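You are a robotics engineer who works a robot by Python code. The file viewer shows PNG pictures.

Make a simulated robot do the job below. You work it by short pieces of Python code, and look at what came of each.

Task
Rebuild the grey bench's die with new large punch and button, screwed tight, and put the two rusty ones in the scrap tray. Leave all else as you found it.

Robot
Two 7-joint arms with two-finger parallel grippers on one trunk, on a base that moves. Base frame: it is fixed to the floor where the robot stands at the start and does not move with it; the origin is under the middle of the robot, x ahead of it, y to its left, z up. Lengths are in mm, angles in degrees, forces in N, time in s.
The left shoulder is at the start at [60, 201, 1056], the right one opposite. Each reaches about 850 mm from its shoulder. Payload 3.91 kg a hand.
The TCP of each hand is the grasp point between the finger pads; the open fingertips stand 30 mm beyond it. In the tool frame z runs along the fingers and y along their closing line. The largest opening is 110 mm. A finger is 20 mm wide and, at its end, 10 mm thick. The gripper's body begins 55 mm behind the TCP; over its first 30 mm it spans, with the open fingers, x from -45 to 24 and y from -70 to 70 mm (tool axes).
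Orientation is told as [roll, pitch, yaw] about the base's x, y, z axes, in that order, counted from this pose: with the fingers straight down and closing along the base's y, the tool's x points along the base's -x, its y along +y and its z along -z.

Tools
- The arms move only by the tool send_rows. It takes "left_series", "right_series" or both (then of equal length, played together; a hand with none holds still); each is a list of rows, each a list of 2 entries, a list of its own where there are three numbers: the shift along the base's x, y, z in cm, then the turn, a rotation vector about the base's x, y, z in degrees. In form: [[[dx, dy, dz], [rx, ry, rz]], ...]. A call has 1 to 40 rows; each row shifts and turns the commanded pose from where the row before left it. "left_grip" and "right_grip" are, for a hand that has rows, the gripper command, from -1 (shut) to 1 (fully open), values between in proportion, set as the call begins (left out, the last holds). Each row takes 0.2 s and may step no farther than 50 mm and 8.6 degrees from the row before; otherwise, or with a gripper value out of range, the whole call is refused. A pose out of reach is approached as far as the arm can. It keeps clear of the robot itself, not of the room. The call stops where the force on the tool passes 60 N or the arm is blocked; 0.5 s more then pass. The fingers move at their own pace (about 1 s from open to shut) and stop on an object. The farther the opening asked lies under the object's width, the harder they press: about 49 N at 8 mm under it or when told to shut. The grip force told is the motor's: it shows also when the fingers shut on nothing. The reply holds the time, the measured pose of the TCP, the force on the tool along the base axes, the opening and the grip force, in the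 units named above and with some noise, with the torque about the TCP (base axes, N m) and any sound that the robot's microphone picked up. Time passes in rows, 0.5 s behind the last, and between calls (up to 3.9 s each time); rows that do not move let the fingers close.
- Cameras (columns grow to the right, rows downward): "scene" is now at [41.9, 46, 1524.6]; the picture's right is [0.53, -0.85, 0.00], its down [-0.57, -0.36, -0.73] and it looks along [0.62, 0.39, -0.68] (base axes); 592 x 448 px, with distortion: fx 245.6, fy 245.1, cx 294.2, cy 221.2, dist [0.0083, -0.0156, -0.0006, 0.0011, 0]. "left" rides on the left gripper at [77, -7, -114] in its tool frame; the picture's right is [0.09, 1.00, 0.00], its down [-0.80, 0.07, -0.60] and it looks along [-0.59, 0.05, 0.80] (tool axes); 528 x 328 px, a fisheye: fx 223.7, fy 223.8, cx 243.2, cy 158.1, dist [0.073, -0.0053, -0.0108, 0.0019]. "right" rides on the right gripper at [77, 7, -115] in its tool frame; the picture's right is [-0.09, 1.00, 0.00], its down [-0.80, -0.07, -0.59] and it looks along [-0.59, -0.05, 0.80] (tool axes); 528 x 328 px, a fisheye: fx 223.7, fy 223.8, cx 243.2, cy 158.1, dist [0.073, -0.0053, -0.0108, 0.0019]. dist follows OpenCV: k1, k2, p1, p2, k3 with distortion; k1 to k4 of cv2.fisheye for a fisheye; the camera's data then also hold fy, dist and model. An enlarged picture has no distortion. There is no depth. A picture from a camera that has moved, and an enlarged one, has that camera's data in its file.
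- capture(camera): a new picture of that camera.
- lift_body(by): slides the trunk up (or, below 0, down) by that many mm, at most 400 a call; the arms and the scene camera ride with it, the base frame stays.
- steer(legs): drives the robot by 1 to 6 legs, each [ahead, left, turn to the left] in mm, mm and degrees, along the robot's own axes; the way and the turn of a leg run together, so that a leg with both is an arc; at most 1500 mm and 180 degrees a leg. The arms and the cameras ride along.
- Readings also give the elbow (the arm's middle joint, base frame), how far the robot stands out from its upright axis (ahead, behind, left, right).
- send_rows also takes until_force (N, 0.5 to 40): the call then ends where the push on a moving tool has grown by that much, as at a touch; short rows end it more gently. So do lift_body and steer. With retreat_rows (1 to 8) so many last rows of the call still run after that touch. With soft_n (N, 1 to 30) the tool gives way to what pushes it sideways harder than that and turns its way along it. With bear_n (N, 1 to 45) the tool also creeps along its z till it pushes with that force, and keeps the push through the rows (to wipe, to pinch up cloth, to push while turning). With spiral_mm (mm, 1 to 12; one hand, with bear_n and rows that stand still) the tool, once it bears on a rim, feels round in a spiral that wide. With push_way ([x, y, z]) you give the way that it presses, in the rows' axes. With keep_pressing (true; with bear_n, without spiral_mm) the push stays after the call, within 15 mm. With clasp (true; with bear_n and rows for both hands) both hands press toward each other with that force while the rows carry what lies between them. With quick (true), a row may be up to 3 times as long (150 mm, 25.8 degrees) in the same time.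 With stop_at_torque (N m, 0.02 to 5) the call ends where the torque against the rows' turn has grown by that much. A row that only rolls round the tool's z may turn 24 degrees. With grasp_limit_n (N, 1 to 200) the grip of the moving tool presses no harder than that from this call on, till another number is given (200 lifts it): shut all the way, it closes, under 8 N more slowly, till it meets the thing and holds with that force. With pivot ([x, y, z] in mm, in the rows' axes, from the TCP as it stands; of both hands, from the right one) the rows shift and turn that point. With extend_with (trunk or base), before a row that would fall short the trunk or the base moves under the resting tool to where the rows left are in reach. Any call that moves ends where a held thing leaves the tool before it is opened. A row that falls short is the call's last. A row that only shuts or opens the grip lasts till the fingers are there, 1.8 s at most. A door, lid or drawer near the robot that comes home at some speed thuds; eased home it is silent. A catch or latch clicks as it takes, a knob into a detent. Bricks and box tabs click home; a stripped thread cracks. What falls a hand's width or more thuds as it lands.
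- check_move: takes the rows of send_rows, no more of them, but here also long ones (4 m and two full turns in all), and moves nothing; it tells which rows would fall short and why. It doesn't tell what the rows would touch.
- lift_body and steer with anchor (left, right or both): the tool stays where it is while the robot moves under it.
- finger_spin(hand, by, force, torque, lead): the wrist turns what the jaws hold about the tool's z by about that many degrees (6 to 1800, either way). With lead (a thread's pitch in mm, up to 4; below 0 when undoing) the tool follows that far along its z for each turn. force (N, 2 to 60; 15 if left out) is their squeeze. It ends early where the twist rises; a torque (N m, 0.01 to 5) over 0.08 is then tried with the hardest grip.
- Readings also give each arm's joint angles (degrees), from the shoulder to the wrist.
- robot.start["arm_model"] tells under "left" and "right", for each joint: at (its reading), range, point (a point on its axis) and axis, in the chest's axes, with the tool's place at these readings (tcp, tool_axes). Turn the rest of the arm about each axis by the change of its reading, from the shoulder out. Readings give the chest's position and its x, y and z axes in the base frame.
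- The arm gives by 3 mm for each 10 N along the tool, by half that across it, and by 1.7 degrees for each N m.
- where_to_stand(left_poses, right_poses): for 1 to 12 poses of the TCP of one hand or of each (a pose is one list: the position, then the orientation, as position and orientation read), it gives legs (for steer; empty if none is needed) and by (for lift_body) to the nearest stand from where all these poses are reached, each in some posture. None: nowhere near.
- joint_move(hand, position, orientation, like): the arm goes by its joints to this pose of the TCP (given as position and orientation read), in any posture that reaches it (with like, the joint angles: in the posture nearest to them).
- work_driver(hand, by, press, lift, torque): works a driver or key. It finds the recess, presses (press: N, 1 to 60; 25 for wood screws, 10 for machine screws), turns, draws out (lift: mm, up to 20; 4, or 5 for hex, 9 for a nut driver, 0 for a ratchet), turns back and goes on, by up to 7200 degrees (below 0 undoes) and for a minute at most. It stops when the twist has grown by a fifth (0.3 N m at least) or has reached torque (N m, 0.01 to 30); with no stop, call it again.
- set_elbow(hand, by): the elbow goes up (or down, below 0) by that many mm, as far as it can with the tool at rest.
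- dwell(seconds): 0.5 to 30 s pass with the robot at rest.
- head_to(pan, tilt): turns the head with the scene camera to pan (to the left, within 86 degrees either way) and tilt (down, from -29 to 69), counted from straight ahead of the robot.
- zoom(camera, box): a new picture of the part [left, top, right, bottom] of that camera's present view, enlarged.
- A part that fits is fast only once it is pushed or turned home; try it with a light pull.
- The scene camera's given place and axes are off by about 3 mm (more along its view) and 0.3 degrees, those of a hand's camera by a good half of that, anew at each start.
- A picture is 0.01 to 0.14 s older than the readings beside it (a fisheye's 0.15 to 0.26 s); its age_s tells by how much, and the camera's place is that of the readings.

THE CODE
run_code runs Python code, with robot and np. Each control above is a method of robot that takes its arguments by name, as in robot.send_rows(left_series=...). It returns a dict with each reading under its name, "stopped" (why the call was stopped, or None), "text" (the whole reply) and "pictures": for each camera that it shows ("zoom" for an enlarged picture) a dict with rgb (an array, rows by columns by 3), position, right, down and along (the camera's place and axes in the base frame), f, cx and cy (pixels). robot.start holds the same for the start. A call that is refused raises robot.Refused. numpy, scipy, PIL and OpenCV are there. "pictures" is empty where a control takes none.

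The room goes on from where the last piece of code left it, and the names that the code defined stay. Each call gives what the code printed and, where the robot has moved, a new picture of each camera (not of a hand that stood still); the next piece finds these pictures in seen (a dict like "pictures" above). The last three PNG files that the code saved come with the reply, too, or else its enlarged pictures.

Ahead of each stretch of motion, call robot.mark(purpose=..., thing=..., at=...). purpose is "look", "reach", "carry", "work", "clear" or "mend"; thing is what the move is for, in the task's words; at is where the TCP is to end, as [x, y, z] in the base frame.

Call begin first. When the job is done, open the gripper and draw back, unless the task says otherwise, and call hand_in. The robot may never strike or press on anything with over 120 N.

Request:
begin()

```text
The code runs in /workdir/runs/start0.
t: 0.0
left_position: [350.9, 399.4, 1066.2]
left_orientation: [0.0, 0.1, 0.0]
left_contact_force: [-0.6, -0.7, -0.4]
left_ft_torque: [0.0, 0.01, -0.02]
left_grip_width: 110.0
left_grasp_force: 0.0
left_joint angles: [18.0, 1.1, -3.1, 101.5, -19.7, 71.1, -15.7]
left_elbow: [66.6, 320.1, 1374.5]
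right_position: [304.8, 53.9, 1024.2]
right_orientation: [-0.1, 0.0, -0.1]
right_contact_force: [-0.4, 0.8, 0.5]
right_ft_torque: [-0.03, -0.01, 0.01]
right_grip_width: 110.0
right_grasp_force: 0.0
right_joint angles: [-65.6, 30.1, -19.0, 105.6, -4.6, 60.8, 50.5]
right_elbow: [127.1, -156.1, 1383.6]
trunk travel left (down, up): [-500.0, 90.0]
robot x, y, heading: [-1.4, 0.5, -0.2]
stands out: [397.0, 287.0, 470.0, 293.0]
chest position: [1.6, 1.6, 1056.4]
chest axes: [[1.0, 0.0, -0.0011], [0.0, 1.0, -0.001], [0.0011, 0.001, 1.0]]
head pan, tilt: [32.3, 42.7]
at 0 s; pictures: scene, right, left
```

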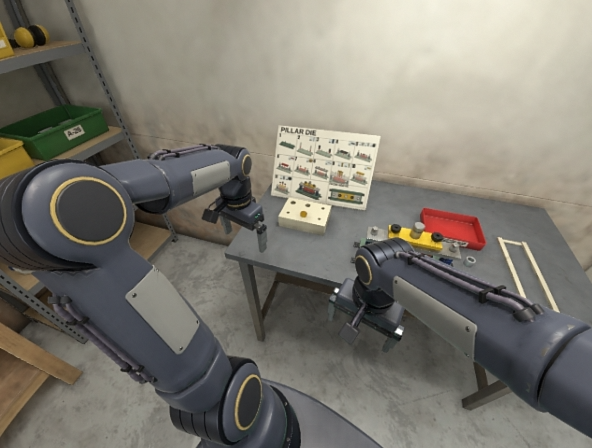

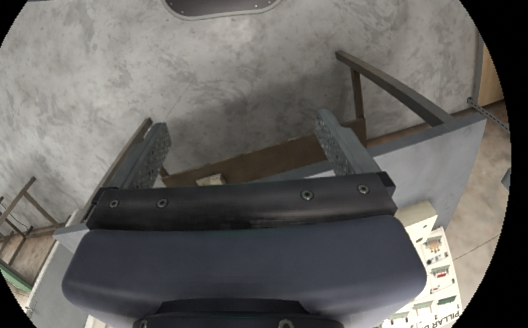

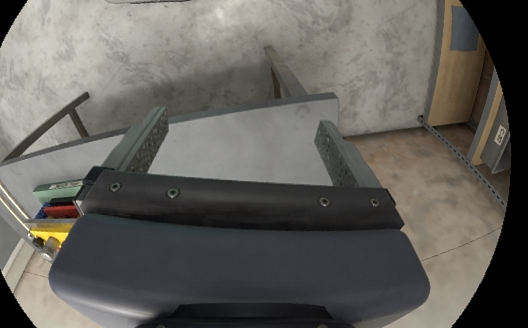

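```python
from PIL import Image
import cv2
def save(p,name):
    Image.fromarray(np.asarray(p['rgb']).astype(np.uint8)).save(name)
r=robot.zoom(camera='scene',box=[265,115,390,215]); p=r['pictures']['zoom']; save(p,'a.png'); print(p['rgb'].shape, {k:v for k,v in p.items() if k!='rgb'})
r=robot.zoom(camera='scene',box=[340,190,510,310]); save(r['pictures']['zoom'],'b.png')
r=robot.zoom(camera='scene',box=[265,180,350,245]); save(r['pictures']['zoom'],'c.png')
print(robot.start.keys()); print(robot.start['arm_model'])
```

```text
(450, 592, 3) {'position': array([  41.9,   46. , 1524.6]), 'right': array([ 5.342e-01, -8.454e-01,  3.000e-04]), 'down': array([-0.5739, -0.3629, -0.7341]), 'along': array([ 0.6207,  0.392 , -0.679 ]), 'f': 1105.3, 'cx': 146.5, 'cy': 478.1, 'age_s': 0.032}
dict_keys(['stopped', 'text', 't', 'left_position', 'left_orientation', 'left_contact_force', 'left_ft_torque', 'left_grip_width', 'left_grasp_force', 'left_joint angles', 'left_elbow', 'right_position', 'right_orientation', 'right_contact_force', 'right_ft_torque', 'right_grip_width', 'right_grasp_force', 'right_joint angles', 'right_elbow', 'trunk travel left (down, up)', 'robot x, y, heading', 'stands out', 'chest position', 'chest axes', 'head pan, tilt', 'pictures', 'arm_model'])
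{'left': {'at': [17.97, 1.07, -3.11, 101.49, -19.71, 71.06, -15.66], 'range': [[-129.0, 129.0], [-84.0, 118.0], [-147.0, 147.0], [2.0, 152.0], [-164.0, 164.0], [-115.0, 115.0], [-172.0, 172.0]], 'point': [[59.0, 145.3, -150.7], [58.8, 200.3, 0.5], [60.5, 235.5, 95.6], [64.5, 317.7, 317.4], [155.4, 343.2, 285.1], [348.7, 397.5, 216.5], [348.8, 397.6, 146.5]], 'axis': [[-0.001, 0.3419, 0.9397], [-0.3081, 0.8939, -0.3256], [-0.0167, -0.3473, -0.9376], [-0.3593, 0.8772, -0.3185], [-0.9111, -0.2558, 0.3233], [-0.2701, 0.9628, 0.0008], [-0.0011, -0.0011, 1.0]], 'slides': [False, False, False, False, False, False, False], 'tcp': [349.0, 397.7, 11.5], 'tool_axes': [[-1.0, -0.0001, -0.0011], [-0.0001, 1.0, 0.0011], [0.0011, 0.0011, -1.0]]}, 'right': {'at': [-65.59, 30.05, -18.97, 105.64, -4.56, 60.77, 50.55], 'range': [[-129.0, 129.0], [-84.0, 118.0], [-147.0, 147.0], [2.0, 152.0], [-164.0, 164.0], [-115.0, 115.0], [-172.0, 172.0]], 'point': [[59.0, -147.2, -151.1], [58.8, -202.5, 0.1], [79.7, -189.3, 98.4], [128.4, -158.4, 327.9], [183.9, -91.1, 279.3], [301.7, 52.0, 176.0], [301.9, 52.0, 106.0]], 'axis': [[0.001, 0.3439, -0.939], [-0.9108, 0.388, 0.1411], [0.2059, 0.1306, 0.9698], [-0.745, 0.6635, 0.0688], [0.5555, 0.6742, -0.4867], [-0.772, 0.6356, -0.0006], [0.0016, 0.001, -1.0]], 'slides': [False, False, False, False, False, False, False], 'tcp': [302.1, 52.2, -29.0], 'tool_axes': [[-1.0, 0.0002, -0.0016], [0.0002, 1.0, 0.001], [0.0016, 0.001, -1.0]]}}
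at 0 s; pictures: a.png, b.png, c.png
```

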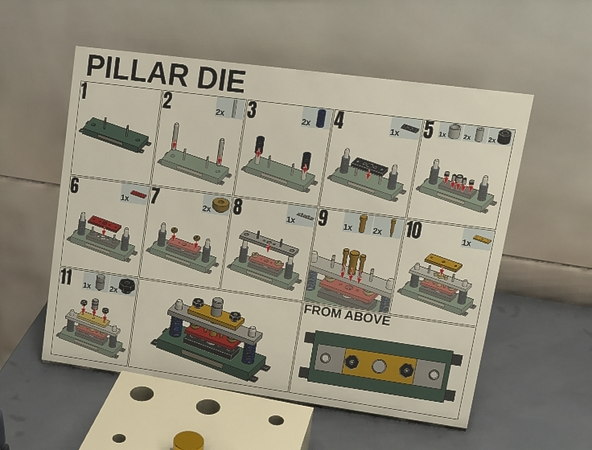

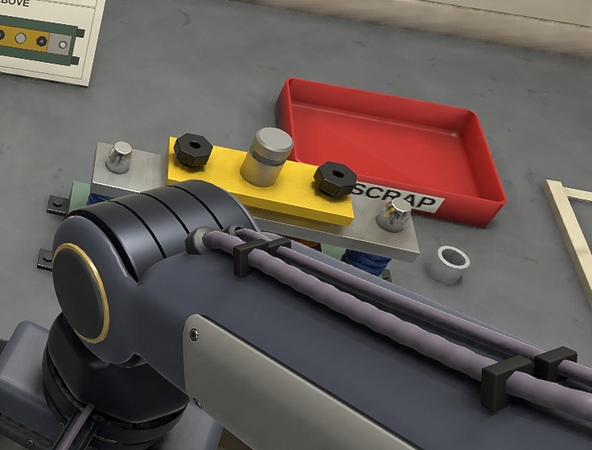

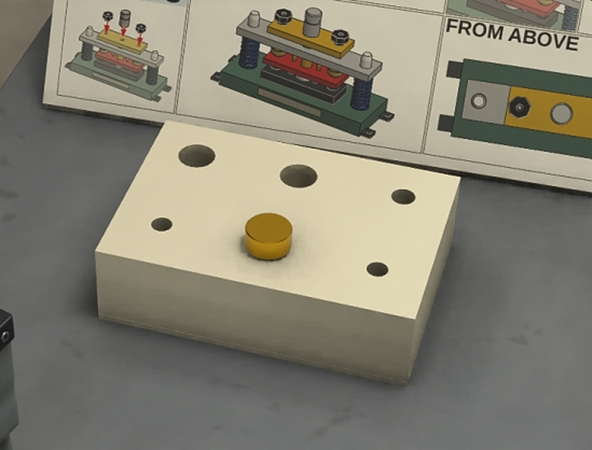

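```python
def zs(box,name,cam='scene',sc=2):
    r=robot.zoom(camera=cam,box=box); p=r['pictures']['zoom']
    im=Image.fromarray(np.asarray(p['rgb']).astype(np.uint8))
    if sc!=1: im=im.resize((int(im.width*sc),int(im.height*sc)),Image.LANCZOS)
    im.save(name); return p
zs([272,128,332,173],'a.png'); zs([322,133,382,178],'b.png'); zs([270,160,330,205],'c.png')
```

```text
at 0 s; pictures: a.png, b.png, c.png
```

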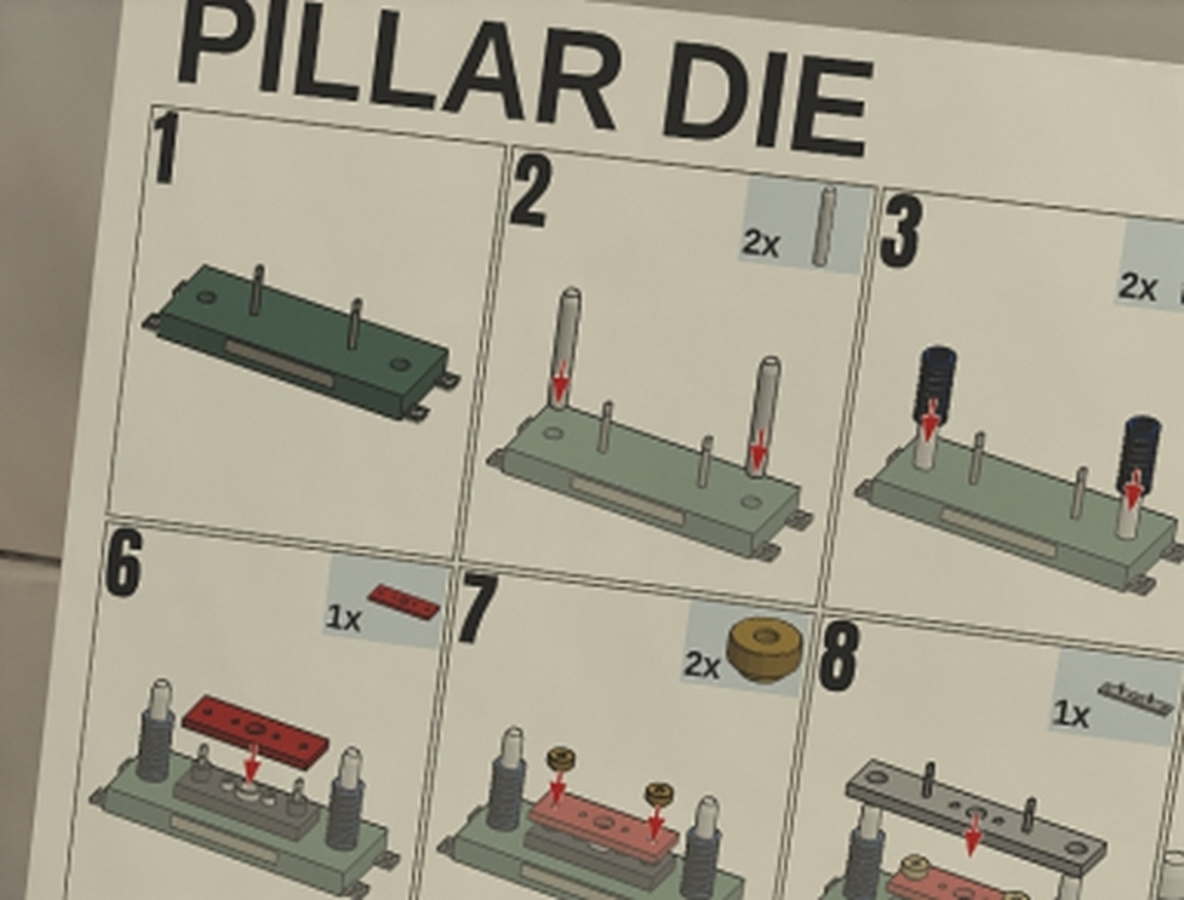

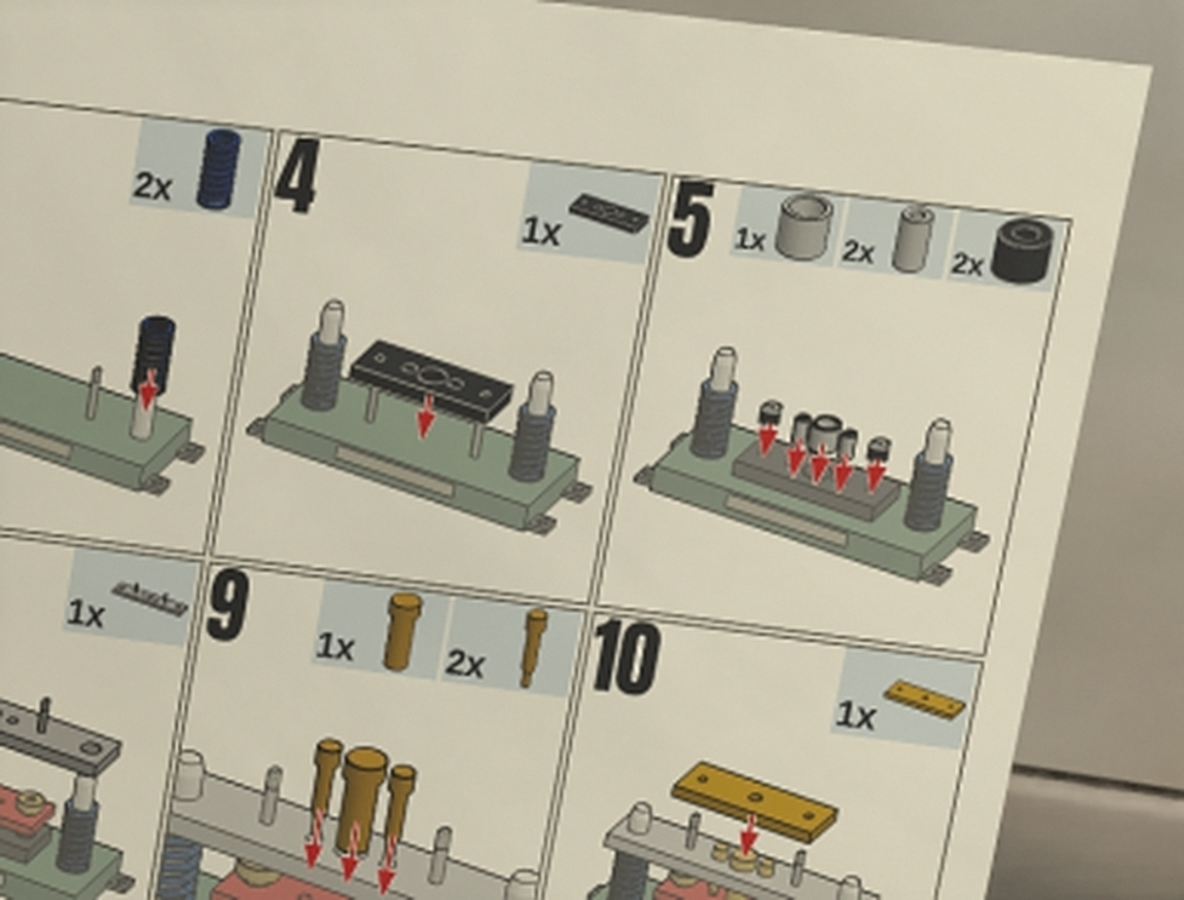

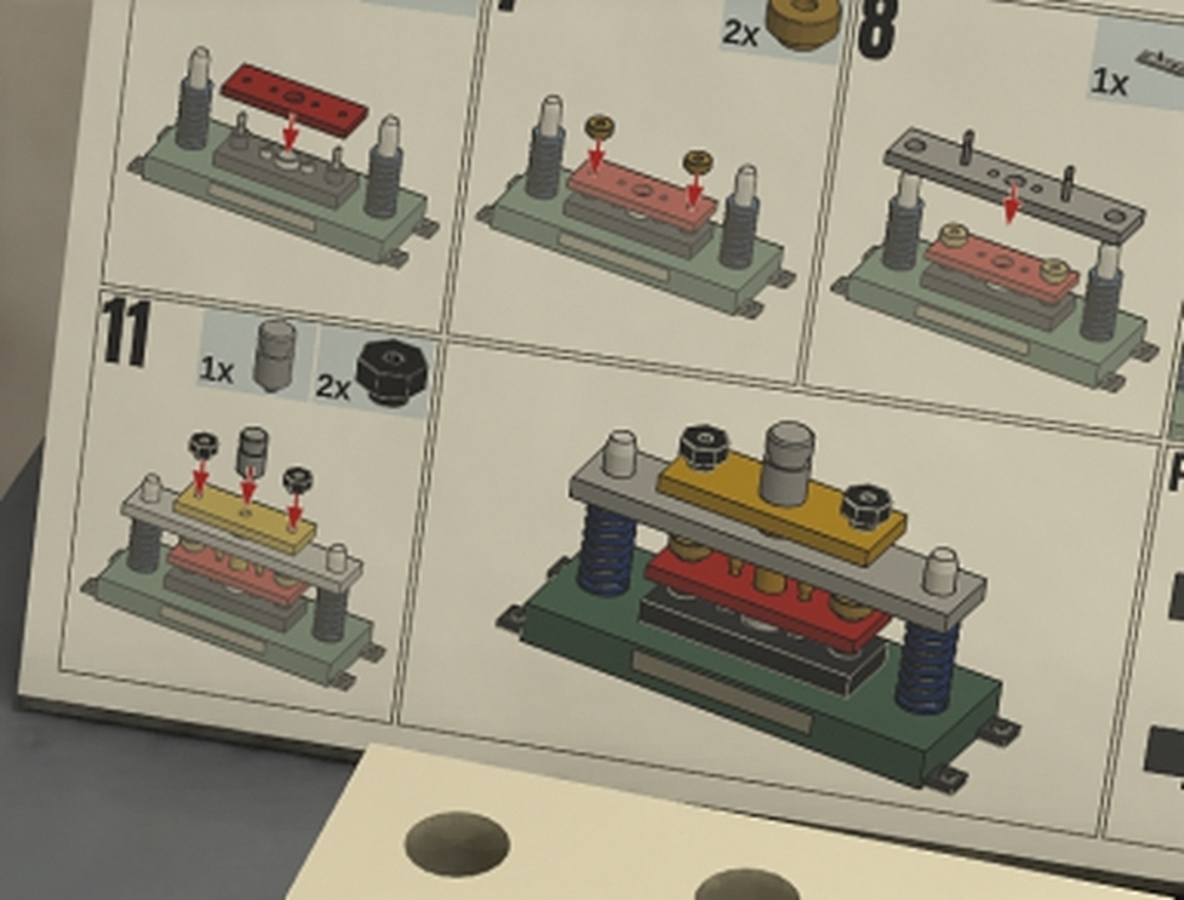

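```python
zs([315,160,375,208],'a.png')
robot.mark(purpose='look',thing='grey bench with the die',at=[304.8,53.9,1024.2])
r=robot.head_to(pan=-10,tilt=45); print(r['text'])
```

```text
t: 1.5
left_position: [351.2, 399.3, 1066.3]
left_orientation: [0.0, 0.1, 0.0]
left_contact_force: [0.2, -0.2, 0.2]
left_ft_torque: [-0.02, 0.03, -0.02]
left_grip_width: 110.0
left_grasp_force: 0.1
left_joint angles: [18.0, 1.1, -3.1, 101.4, -19.7, 71.2, -15.7]
left_elbow: [66.6, 320.1, 1374.5]
right_position: [305.0, 53.6, 1024.0]
right_orientation: [-0.1, 0.1, -0.1]
right_contact_force: [-0.4, -0.1, -0.7]
right_ft_torque: [-0.03, -0.02, 0.0]
right_grip_width: 110.0
right_grasp_force: 0.0
right_joint angles: [-65.5, 30.1, -19.0, 105.6, -4.6, 60.8, 50.5]
right_elbow: [127.1, -156.1, 1383.6]
trunk travel left (down, up): [-500.0, 90.0]
robot x, y, heading: [-1.4, 0.5, -0.2]
stands out: [398.0, 287.0, 470.0, 293.0]
chest position: [1.6, 1.6, 1056.4]
chest axes: [[1.0, 0.0, -0.0011], [0.0, 1.0, -0.001], [0.0011, 0.001, 1.0]]
head pan, tilt: [-9.9, 45.0]
at 1 s; pictures: scene, a.png
```

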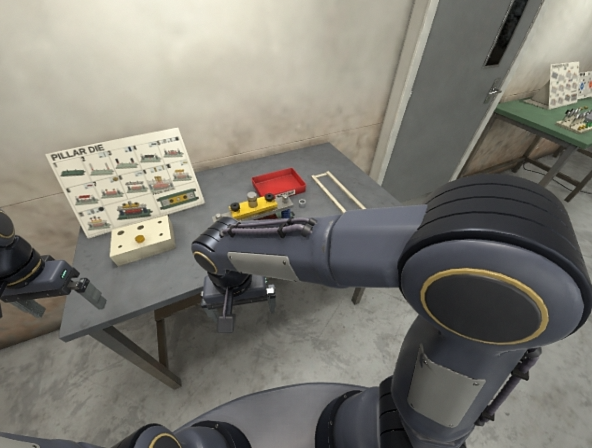

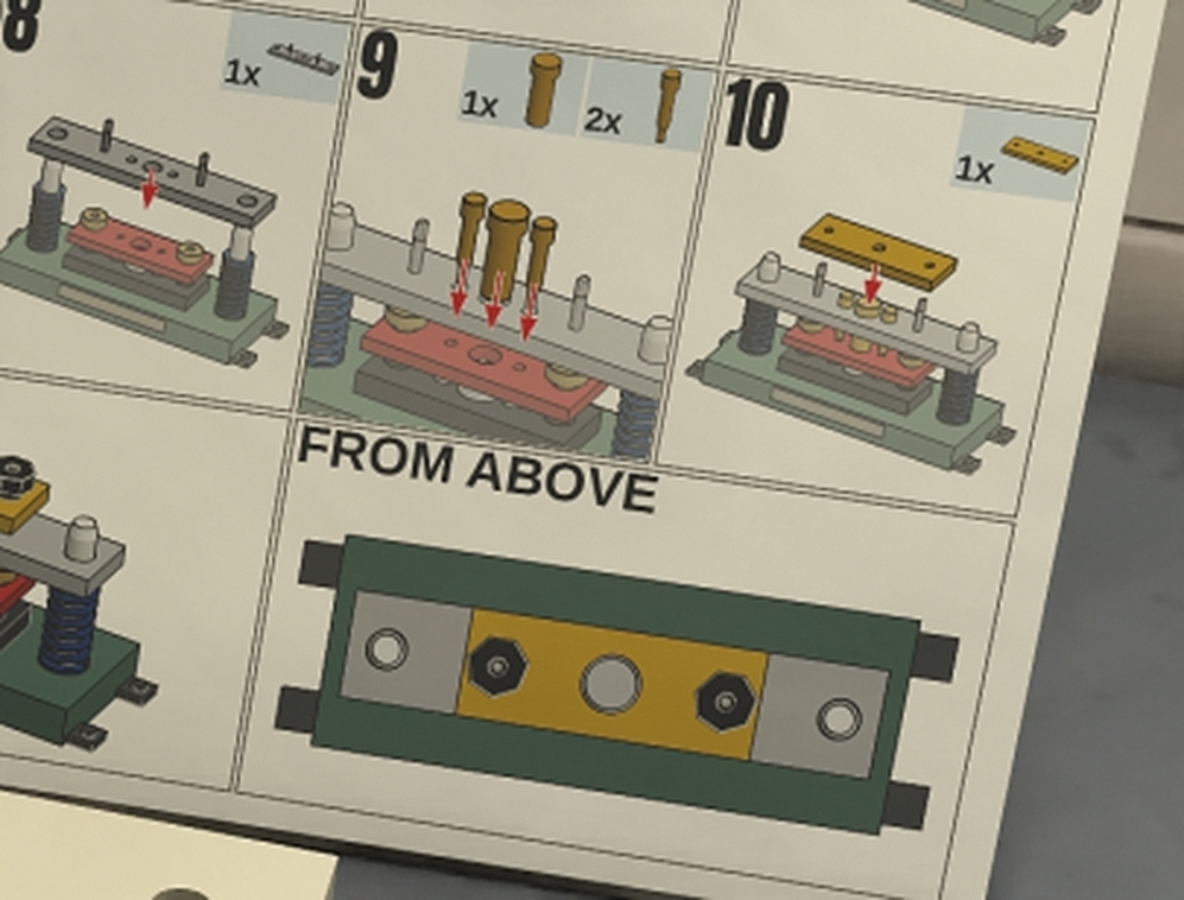

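```python
def ray(p,u,v):
    f=p['f']; fy=p.get('fy',f)
    model=p.get('model',None)
    if 'dist' in p and p['dist'] is not None and len(p['dist']):
        K=np.array([[f,0,p['cx']],[0,fy,p['cy']],[0,0,1.]])
        pt=np.array([[[u,v]]],float)
        if len(p['dist'])==4: x,y=cv2.fisheye.undistortPoints(pt,K,np.array(p['dist'],float))[0,0]
        else: x,y=cv2.undistortPoints(pt,K,np.array(p['dist'],float))[0,0]
    else:
        x=(u-p['cx'])/f; y=(v-p['cy'])/fy
    d=np.array(p['right'])*x+np.array(p['down'])*y+np.array(p['along'])
    return np.array(p['position'],float), d/np.linalg.norm(d)
def proj(p,P):
    P=np.atleast_2d(np.array(P,float))-np.array(p['position'])
    c=np.stack([P@np.array(p['right']),P@np.array(p['down']),P@np.array(p['along'])],1)
    f=p['f']; fy=p.get('fy',f)
    if 'dist' in p and p['dist'] is not None and len(p['dist']):
        K=np.array([[f,0,p['cx']],[0,fy,p['cy']],[0,0,1.]])
        if len(p['dist'])==4: uv,_=cv2.fisheye.projectPoints(c[None],np.zeros(3),np.zeros(3),K,np.array(p['dist'],float)); return uv[0]
        uv,_=cv2.projectPoints(c,np.zeros(3),np.zeros(3),K,np.array(p['dist'],float)); return uv[:,0]
    return np.stack([c[:,0]/c[:,2]*f+p['cx'],c[:,1]/c[:,2]*fy+p['cy']],1)
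def onz(p,u,v,z):
    o,d=ray(p,u,v); return o+d*(z-o[2])/d[2]
def tri(*obs):
    A=np.zeros((3,3));b=np.zeros(3); R=[]
    for p,u,v in obs:
        o,d=ray(p,u,v); M=np.eye(3)-np.outer(d,d); A+=M;b+=M@o; R.append((o,d))
    X=np.linalg.solve(A,b)
    return X,[round(float(np.linalg.norm(np.cross(X-o,d))),2) for o,d in R]
np.set_printoptions(precision=1,suppress=True)
S0=robot.start['pictures']; S1=seen['scene']
for k in S0: print(k,{a:b for a,b in S0[k].items() if a!='rgb'})
for k in ['left','right']:
    im=Image.fromarray(S0[k]['rgb']); im.resize((im.width*2,im.height*2),Image.LANCZOS).save(k+'.png')
im=Image.fromarray(S1['rgb']); im.resize((im.width*2,im.height*2),Image.LANCZOS).save('s.png')
```

```text
scene {'position': array([  41.9,   46. , 1524.6]), 'right': array([ 0.5, -0.8,  0. ]), 'down': array([-0.6, -0.4, -0.7]), 'along': array([ 0.6,  0.4, -0.7]), 'f': 245.6, 'cx': 294.2, 'cy': 221.2, 'fy': 245.1, 'dist': array([ 0., -0., -0.,  0.,  0.]), 'model': 'radial', 'age_s': 0.032}
right {'position': array([ 227.3,   59.3, 1139.2]), 'right': array([ 0.1,  1. , -0. ]), 'down': array([ 0.8, -0.1,  0.6]), 'along': array([ 0.6, -0.1, -0.8]), 'f': 223.7, 'cx': 243.2, 'cy': 158.1, 'fy': 223.8, 'dist': array([ 0.1, -0. , -0. ,  0. ]), 'model': 'fisheye', 'age_s': 0.203}
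left {'position': array([ 273. ,  393.6, 1179.4]), 'right': array([-0.1,  1. , -0. ]), 'down': array([0.8, 0.1, 0.6]), 'along': array([ 0.6,  0.1, -0.8]), 'f': 223.7, 'cx': 243.2, 'cy': 158.1, 'fy': 223.8, 'dist': array([ 0.1, -0. , -0. ,  0. ]), 'model': 'fisheye', 'age_s': 0.21}
at 1 s; pictures: left.png, right.png, s.png
```

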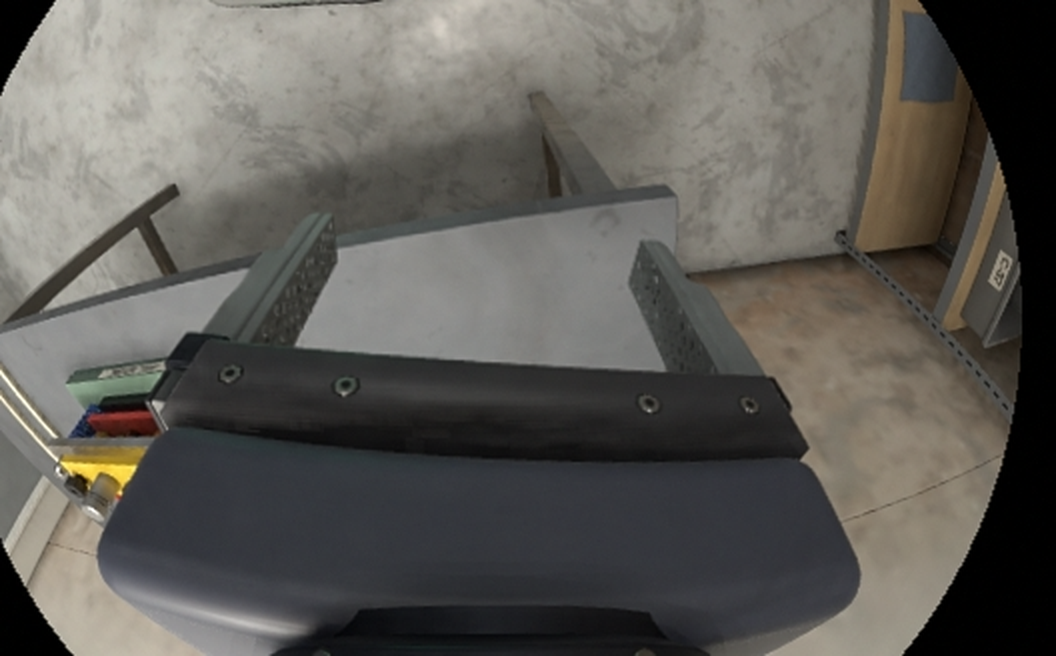

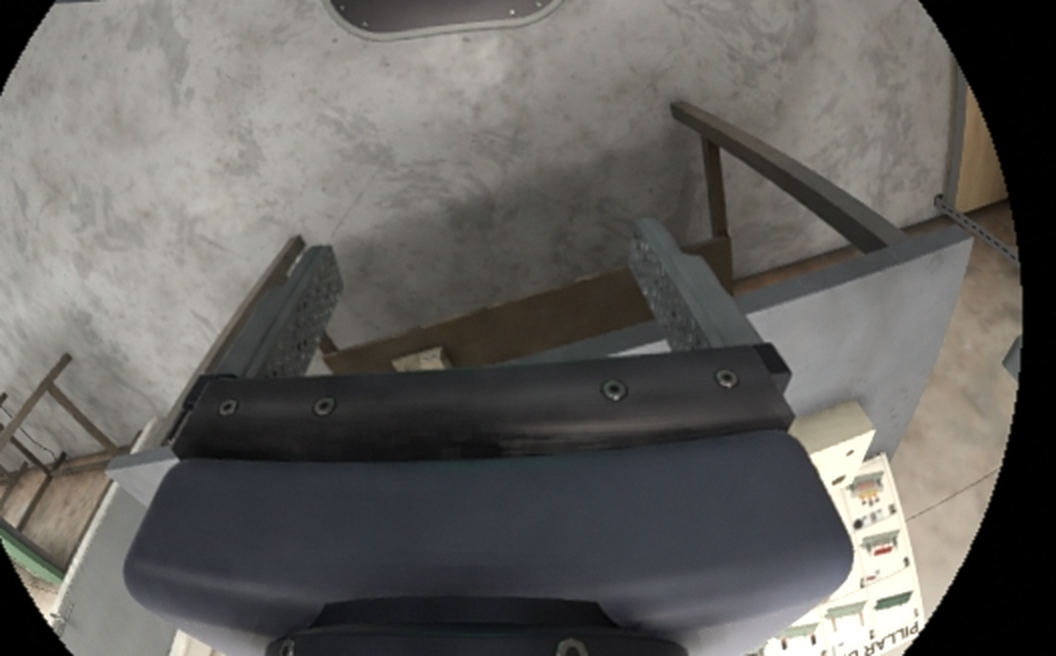

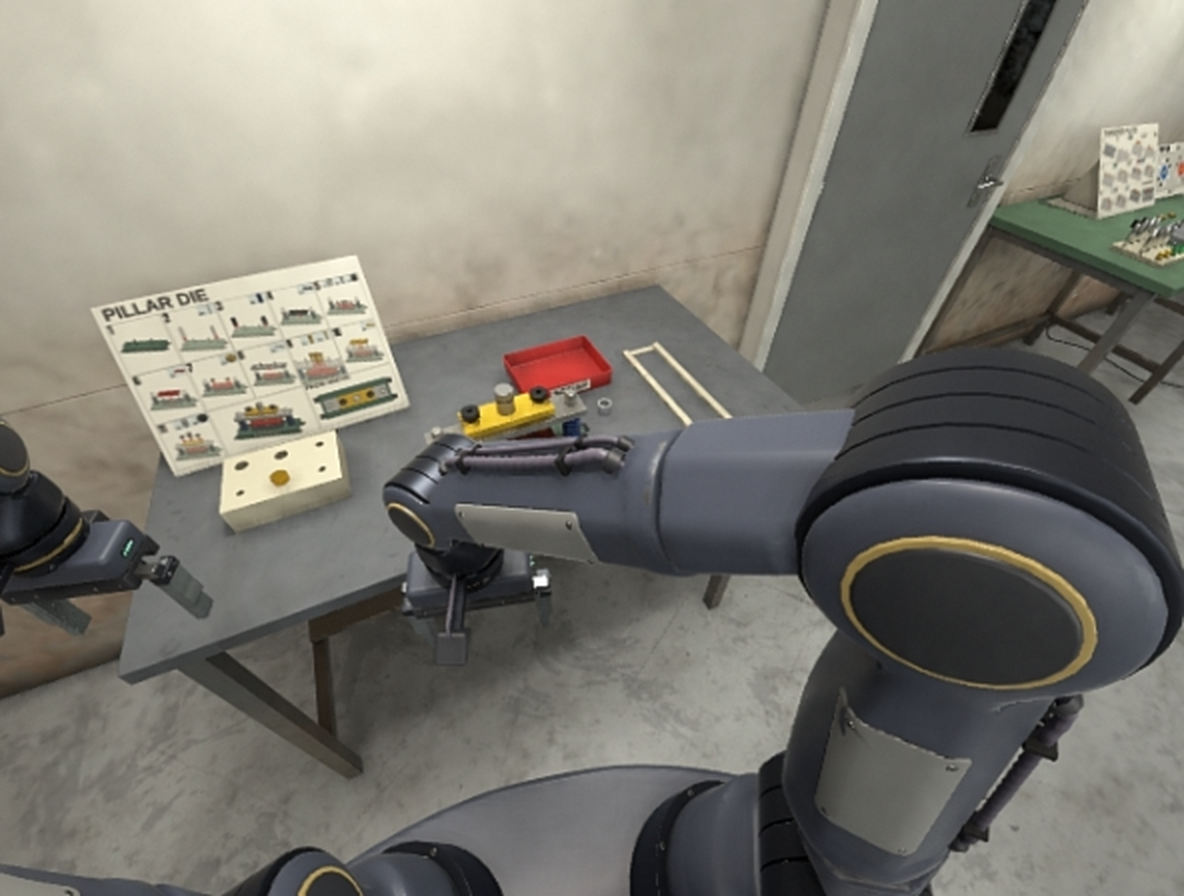

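```python
X,e=tri((S1,119/2,676/2),(S0['left'],677/2,197/2),(S0['right'],972/2,238/2)); print(X,e)
zt=X[2]
for n,(u,v) in dict(nl=(119,676),fr=(657,285),right_edge=(800,410),near_edge=(400,570),tray1=(520,402),tray2=(610,385),ring=(605,412),frame1=(625,355),frame2=(658,347),frame3=(690,425),block1=(235,532),block2=(350,495),sheetL=(177,476),sheetR=(410,407)).items():
    print(n,onz(S1,u/2,v/2,zt))
for n,(u,v) in dict(nl=(224,254),fr=(545,208),fl=(275,185)).items():
    print(n,onz(S0['scene'],u,v,zt))
X,e=tri((S1,505/2,388/2),(S0['left'],92/2,512/2)); print('shank',X,e)
```

```text
[388.3 562.6 840.8] [3.64, 3.59, 1.4]
nl [392.2 565.4 840.8]
fr [1318.2 -435.4  840.8]
right_edge [ 739.3 -583.2  840.8]
near_edge [494.5 206.3 840.8]
tray1 [866.   -7.9 840.8]
tray2 [ 890.  -208.8  840.8]
ring [ 803.3 -180.2  840.8]
frame1 [ 996.  -267.2  840.8]
frame2 [1014.8 -353.6  840.8]
frame3 [ 734.7 -342.2  840.8]
block1 [614.  482.9 840.8]
block2 [663.3 307.4 840.8]
sheetL [763.9 629.4 840.8]
sheetR [889.3 221.8 840.8]
nl [385.9 560.7 840.8]
fr [1325.  -442.   840.8]
fl [837.1 659.1 840.8]
shank [ 679.3   11.2 1026.8] [1.87, 1.87]
at 1 s; pictures: none, as the robot has not moved
```

```python
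from scipy.spatial.transform import Rotation as Rot
from scipy.optimize import least_squares
AM=robot.start['arm_model']
def fk(h,q):
    m=AM[h]; R=np.eye(3); t=np.zeros(3); pts=[]
    for i in range(7):
        a=np.array(m['axis'][i]); a=a/np.linalg.norm(a); p=np.array(m['point'][i])
        pts.append(R@p+t)
        Ri=Rot.from_rotvec(a*np.radians(q[i]-m['at'][i])).as_matrix()
        t=R@(p-Ri@p)+t; R=R@Ri
    return R@np.array(m['tcp'])+t, R@np.array(m['tool_axes']).T, np.array(pts)
for h in ['left','right']:
    P=np.array(AM[h]['point']); print(h,[np.linalg.norm(P[3]-P[1]),np.linalg.norm(P[5]-P[3]),np.linalg.norm(P[5]-AM[h]['tcp'])])
R0=np.diag([-1,1,-1.])
def Rtool(o): return Rot.from_euler('xyz',o,degrees=True).as_matrix()@R0
a=np.radians(14.7); U=np.array([np.cos(a),np.sin(a),0]); V=np.array([-np.sin(a),np.cos(a),0]); Z=np.array([0,0,1.])
def W(u,v,z): return U*u+V*v+Z*z
def T(P): return np.array([P@U,P@V,P[2]])
for n,P in dict(nl=(388,562,841),fr=(1320,-438,841),shank=(679,11,1027),tray1=(866,-8,841),tray2=(890,-209,841),ring=(803,-180,841),b1=(614,483,841),b2=(663,307,841)).items(): print(n,T(np.array(P,float)))
print(T(onz(S1,140,239,900)))
L=[list(W(659,-165,1060))+[0,0,104.7],list(W(659,-105,900))+[0,0,14.7],list(W(750,215,930))+[0,0,14.7]]
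Rr=[list(W(659,-165,1060))+[0,0,104.7],list(W(659,-225,900))+[0,0,14.7],list(W(870,-330,890))+[0,0,14.7],list(W(729,-382,880))+[0,0,14.7]]
print(robot.where_to_stand(left_poses=[[float(x) for x in p] for p in L],right_poses=[[float(x) for x in p] for p in Rr]))
```

```text
left [np.float64(337.9953549976685), np.float64(311.95911591104374), np.float64(205.00031707292553)]
right [np.float64(337.9967603395038), np.float64(312.0491307470668), np.float64(205.00048780429768)]
nl [517.9 445.1 841. ]
fr [1165.6 -758.6  841. ]
shank [ 659.6 -161.7 1027. ]
tray1 [ 835.6 -227.5  841. ]
tray2 [ 807.8 -428.   841. ]
ring [ 731.  -377.9  841. ]
b1 [716.5 311.4 841. ]
b2 [719.2 128.7 841. ]
[747.7 218.1 900. ]
{'stopped': None, 'text': 'legs: [[375.0, -225.0, 0.0], [0.0, 0.0, 15.0]]\nby: 0.0', 'legs': [[375.0, -225.0, 0.0], [0.0, 0.0, 15.0]], 'by': 0.0, 'pictures': {}}
at 1 s; pictures: scene
```

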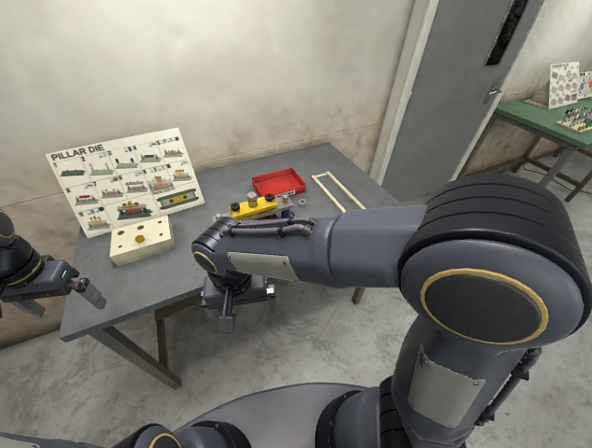

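```python
def ik(h,p,Rt,q0,w=0.02,margin=4):
    rg=np.array(AM[h]['range']); lo=rg[:,0]+margin; hi=rg[:,1]-margin
    q0=np.clip(np.array(q0,float),lo+.01,hi-.01)
    def f(q):
        P,R,_=fk(h,q)
        return np.r_[P-p, np.degrees(Rot.from_matrix(R@Rt.T).as_rotvec())*3, w*(q-q0)]
    s=least_squares(f,q0,bounds=(lo,hi))
    return s.x, np.linalg.norm(s.fun[:6])
for su,sv in [(200,-150),(240,-150)]:
  print('stand',su,sv)
  for h,ps in dict(left=[(659,-162,1100,90),(659,-162,1100,-90),(659,-162,920,90),(659,-162,920,-90),(659,-102,1030,0),(748,218,940,0),(748,218,940,45),(748,218,1020,0)],
                 right=[(659,-162,1100,90),(659,-162,1100,-90),(659,-162,920,90),(659,-162,920,-90),(659,-222,1030,0),(860,-330,900,0),(731,-378,880,0)]).items():
    for u,v,z,yw in ps:
        q,e=ik(h,np.array([u-su,v-sv,z-1056.]),Rtool([0,0,yw]),AM[h]['at']); print(h,(u,v,z,yw),q,round(e,1),fk(h,q)[2][3])
```

```text
stand 200 -150
left (659, -162, 1100, 90) [-43.7  36.9 -13.7  74.8  -8.8  80.1 124.3] 0.0 [205.  161.1 302.7]
left (659, -162, 1100, -90) [-23.3  37.5  20.   74.8 -27.1  84.2 -42.9] 0.0 [247.7 215.4 280.3]
left (659, -162, 920, 90) [-46.9  51.4 -26.7  90.5   3.8  51.1 115.1] 0.0 [239.   91.  264.7]
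left (659, -162, 920, -90) [-18.   49.4  16.4  90.5 -35.6  57.9 -36.3] 0.0 [302.5 201.1 234.7]
left (659, -102, 1030, 0) [-24.6  33.4   3.4  89.  -21.   68.7  37.2] 0.0 [227.6 224.  292.4]
left (748, 218, 940, 0) [ 13.1  40.   -2.5  72.4 -19.8  63.7  -6.7] 0.0 [270.1 335.2 227.2]
left (748, 218, 940, 45) [  7.9  40.4 -11.4  72.5 -13.3  62.7  34.3] 0.0 [275.6 316.6 232.3]
left (748, 218, 1020, 0) [ 10.6  35.   -1.6  66.5 -19.3  75.2  -7.5] 0.0 [248.9 328.6 248.8]
right (659, -162, 1100, 90) [-36.4  34.   -4.8  77.2 -14.4  80.2 -53.8] 0.0 [ 210.7 -193.3  301.9]
right (659, -162, 1100, -90) [-58.1  39.6 -41.2  77.2   6.4  79.2 110.7] 0.0 [ 172.2 -120.3  307.7]
right (659, -162, 920, 90) [-26.4  46.1   0.6  92.8 -23.2  52.8 -47.1] 0.0 [ 276.9 -181.3  257.5]
right (659, -162, 920, -90) [-53.1  53.5 -39.6  92.8  16.2  51.4 103.2] 0.0 [221.6 -67.6 263.8]
right (659, -222, 1030, 0) [-41.1  33.3 -23.6  90.7  -6.7  65.7  23.5] 0.0 [ 198.1 -185.2  307.6]
right (860, -330, 900, 0) [ -9.7  66.4 -17.3  43.7  -4.5  72.    3.9] 0.0 [ 363.9 -200.1  145.6]
right (731, -378, 880, 0) [-11.2  46.2 -19.8  86.5  -8.   48.4   2.6] 0.0 [ 298.  -238.5  236.3]
stand 240 -150
left (659, -162, 1100, 90) [-45.5  31.5 -10.8  83.2 -10.7  77.9 129.1] 0.0 [182.3 180.4 314.5]
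left (659, -162, 1100, -90) [-23.4  32.7  22.4  83.2 -26.3  82.  -38.6] 0.0 [226.2 229.4 292.7]
left (659, -162, 920, 90) [-52.3  48.3 -28.8  98.8   5.4  47.4 116.2] 0.0 [213.   89.5 280.1]
left (659, -162, 920, -90) [-19.1  45.8  17.4  98.8 -36.5  54.7 -31.1] 0.0 [287.6 206.1 249.2]
left (659, -102, 1030, 0) [-25.3  28.5   5.6  97.3 -21.6  66.5  41.4] 0.0 [204.2 237.1 303.4]
left (748, 218, 940, 0) [ 14.   33.9  -2.9  82.9 -20.6  59.2  -6.2] 0.0 [241.5 338.9 248.7]
left (748, 218, 940, 45) [  7.8  34.4 -12.3  82.9 -14.4  58.1  34.5] 0.0 [247.6 319.9 254.1]
left (748, 218, 1020, 0) [ 11.5  28.2  -1.6  77.2 -19.8  71.2  -7. ] 0.0 [214.9 332.1 269.8]
right (659, -162, 1100, 90) [-40.2  28.9  -5.6  85.5 -13.9  77.9 -50.6] 0.0 [ 183.1 -205.5  314.4]
right (659, -162, 1100, -90) [-64.7  34.8 -43.2  85.6   5.   76.7 113.7] 0.0 [ 140.9 -134.2  320.8]
right (659, -162, 920, 90) [-28.7  42.4   0.8 101.2 -24.   49.3 -42.8] 0.0 [ 258.3 -185.6  272.4]
right (659, -162, 920, -90) [-58.6  50.5 -41.2 101.2  17.3  47.8 103.9] 0.0 [194.5 -67.5 278.6]
right (659, -222, 1030, 0) [-45.7  28.2 -24.8  99.   -7.9  63.3  26.8] 0.0 [ 170.1 -197.6  319.2]
right (860, -330, 900, 0) [-12.4  58.7 -18.   59.8  -5.3  63.9   5.1] 0.0 [ 340.9 -204.7  186.4]
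right (731, -378, 880, 0) [-13.   41.5 -21.   96.4  -9.3  43.5   3.8] 0.0 [ 276.7 -242.3  255.4]
at 1 s; pictures: none, as the robot has not moved
```

```python
ST={}
def upd(r):
    for k,v in r.items():
        if k not in ('pictures','text'): ST[k]=v
    return r
upd(robot.start)
def pos(h): return np.array(ST[h+'_position'],float)
def ori(h): return Rtool(ST[h+'_orientation'])
def brief(r,hs=('left','right')):
    s='t=%s stopped=%s'%(r.get('t'),r.get('stopped'))
    for h in hs:
        if h+'_position' in r:
            s+='\n %s uvz=%s ori=%s F=%s M=%s w=%s gf=%s'%(h,T(np.array(r[h+'_position'])),r[h+'_orientation'],r[h+'_contact_force'],r[h+'_ft_torque'],r[h+'_grip_width'],r[h+'_grasp_force'])
    known=('t:','left_','right_','trunk','robot x','stands','chest','head')
    ex=[l for l in r['text'].split('\n') if not l.startswith(known)]
    if ex: s+='\n '+' | '.join(ex)
    print(s)
def path_rows(p0,R0_,wps,R1=None,vmax=42.,wmax=8.,n=None,blend=25.,rot_span=(0,1)):
    # smooth path through waypoints (corners rounded), eased at both ends
    P=[np.array(p0,float)]+[np.array(w,float) for w in wps]
    pts=[P[0]]
    for i in range(1,len(P)-1):
        a_,b_=P[i-1]-P[i],P[i+1]-P[i]; la,lb=np.linalg.norm(a_),np.linalg.norm(b_)
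        if la<1e-6 or lb<1e-6: continue
        ra=min(blend,la*.5); rb=min(blend,lb*.5)
        A=P[i]+a_/la*ra; B=P[i]+b_/lb*rb
        for t in np.linspace(0,1,9): pts.append((1-t)**2*A+2*t*(1-t)*P[i]+t*t*B)
    pts.append(P[-1]); pts=np.array(pts)
    s=np.r_[0,np.cumsum(np.linalg.norm(np.diff(pts,axis=0),axis=1))]; Ltot=s[-1]
    rv=np.zeros(3) if R1 is None else Rot.from_matrix(R1@R0_.T).as_rotvec(degrees=True)
    def prof(n):
        k=min(3.,n/2.); t=np.arange(n)+.5
        v=np.minimum(1,np.minimum(t,n-t)/k); c=np.r_[0,np.cumsum(v)]; return c/c[-1]
    def build(n):
        c=prof(n)
        X=np.stack([np.interp(c*Ltot,s,pts[:,j]) for j in range(3)],1) if Ltot>1e-6 else np.tile(P[0],(n+1,1))
        cr=np.clip((c-rot_span[0])/(rot_span[1]-rot_span[0]),0,1)
        return np.diff(X,axis=0),np.diff(cr)[:,None]*rv
    if n is None:
        n=2
        while True:
            d,w=build(n)
            if np.linalg.norm(d,axis=1).max()<=vmax and np.linalg.norm(w,axis=1).max()<=wmax: break
            n+=1
    d,w=build(n)
    return [[[float(x)/10 for x in a_],[float(x) for x in b_]] for a_,b_ in zip(d,w)]
def gcmd(w): return float(np.clip(w/55.-1,-1,1))
def send(h,rows,grip=None,show=True,**kw):
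    k={h+'_series':rows}
    if grip is not None: k[h+'_grip']=gcmd(grip)
    r=upd(robot.send_rows(**k,**kw))
    if show: brief(r,(h,))
    return r
def go(h,wps,R1=None,grip=None,vmax=42.,wmax=8.,blend=25.,rot_span=(0,1),show=True,**kw):
    rows=path_rows(pos(h),ori(h),wps,R1,vmax,wmax,blend=blend,rot_span=rot_span)
    return send(h,rows,grip,show,**kw)
def mark(pu,th,at): robot.mark(purpose=pu,thing=th,at=[float(round(x,1)) for x in at])
mark('reach','die on the grey bench',[300,-250,1120])
go('right',[[300,-250,1120]],Rtool([0,0,0]))
mark('reach','die on the grey bench',W(550,-410,1120))
r=upd(robot.steer(legs=[[271,-127,14.9]])); print(r['text'])
r=upd(robot.head_to(pan=0,tilt=52))
```

```text
t=4.6 stopped=None
 right uvz=[ 223.  -317.1 1122.2] ori=[-0.1, 0.1, -0.1] F=[0.3, 0.1, 0.2] M=[-0.03, -0.03, 0.02] w=110.0 gf=0.1
 right joints allow a turn about the tool's z of: [150.0, -230.0]
t: 7.0
left_position: [525.1, 390.6, 1066.2]
left_orientation: [-0.1, 0.0, 15.2]
left_contact_force: [-0.8, 0.9, -0.3]
left_ft_torque: [-0.02, -0.03, 0.01]
left_grip_width: 110.0
left_grasp_force: 0.0
left_joint angles: [18.0, 1.2, -3.1, 101.4, -19.7, 71.1, -15.7]
left_elbow: [271.2, 241.7, 1371.2]
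right_position: [642.0, -250.6, 1122.9]
right_orientation: [-0.1, 0.1, 15.0]
right_contact_force: [-0.5, 0.0, -0.3]
right_ft_torque: [0.03, 0.01, 0.0]
right_grip_width: 110.0
right_grasp_force: 0.1
right_joint angles: [-53.0, -13.9, -33.8, 112.0, -26.5, 87.4, 23.5]
right_elbow: [397.4, -444.0, 1343.6]
trunk travel left (down, up): [-500.0, 90.0]
robot x, y, heading: [291.8, -83.6, 15.2]
stands out: [398.0, 287.0, 469.0, 450.0]
chest position: [290.8, -84.9, 1055.0]
chest axes: [[0.9655, 0.2604, -0.0011], [-0.2604, 0.9655, -0.0001], [0.001, 0.0003, 1.0]]
head pan, tilt: [-10.0, 45.0]
at 8 s; pictures: scene, right, left
```

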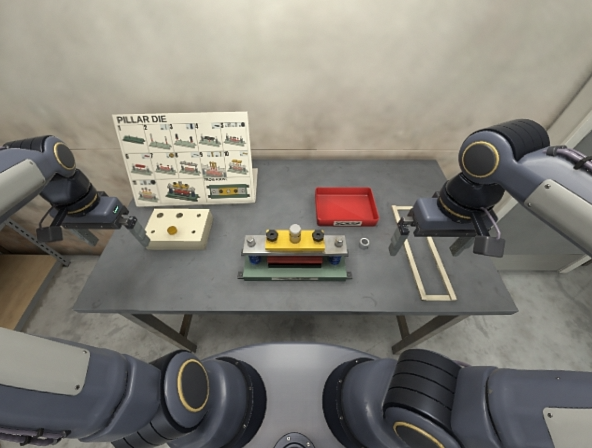

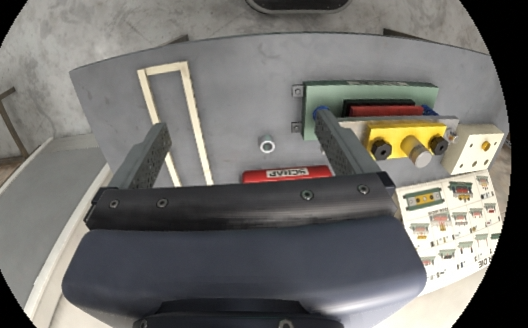

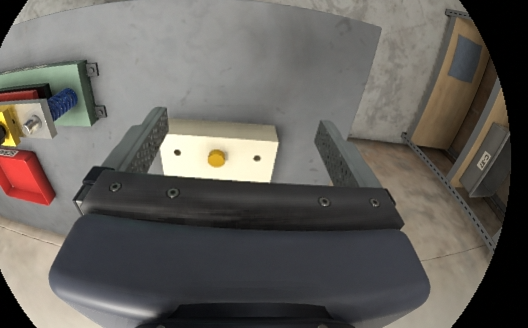

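```python
def zz(cam,box,name=None,sc=2,rot=False):
    p=robot.zoom(camera=cam,box=[float(x) for x in box])['pictures']['zoom']
    if name:
        im=Image.fromarray(np.asarray(p['rgb']).astype(np.uint8))
        if sc!=1: im=im.resize((int(im.width*sc),int(im.height*sc)),Image.LANCZOS)
        im.save(name)
    return p
A1=zz('scene',[230,205,362,305],'a.png')
B1=zz('right',[285,68,465,180],'b.png')
C1=zz('left',[0,55,130,165],'c.png')
for p in (A1,B1,C1): print(p['rgb'].shape,{k:v for k,v in p.items() if k!='rgb'})
```

```text
(450, 592, 3) {'position': array([ 334.6,  -73.9, 1512. ]), 'right': array([ 0.3, -1. ,  0. ]), 'down': array([-0.8, -0.2, -0.6]), 'along': array([ 0.6,  0.2, -0.8]), 'f': 1101.6, 'cx': 288.2, 'cy': 73.3, 'age_s': 0.043}
(528, 528, 3) {'position': array([ 566.4, -265.1, 1237.4]), 'right': array([-0.2,  1. , -0. ]), 'down': array([0.8, 0.1, 0.6]), 'along': array([ 0.6,  0.1, -0.8]), 'f': 410.5, 'cx': -77.9, 'cy': 358.9, 'age_s': 0.18}
(528, 528, 3) {'position': array([ 452.2,  362.6, 1181. ]), 'right': array([-0.3,  0.9, -0. ]), 'down': array([0.8, 0.3, 0.6]), 'along': array([ 0.6,  0.2, -0.8]), 'f': 405.8, 'cx': 748.3, 'cy': 412.9, 'age_s': 0.187}
at 8 s; pictures: a.png, b.png, c.png
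```

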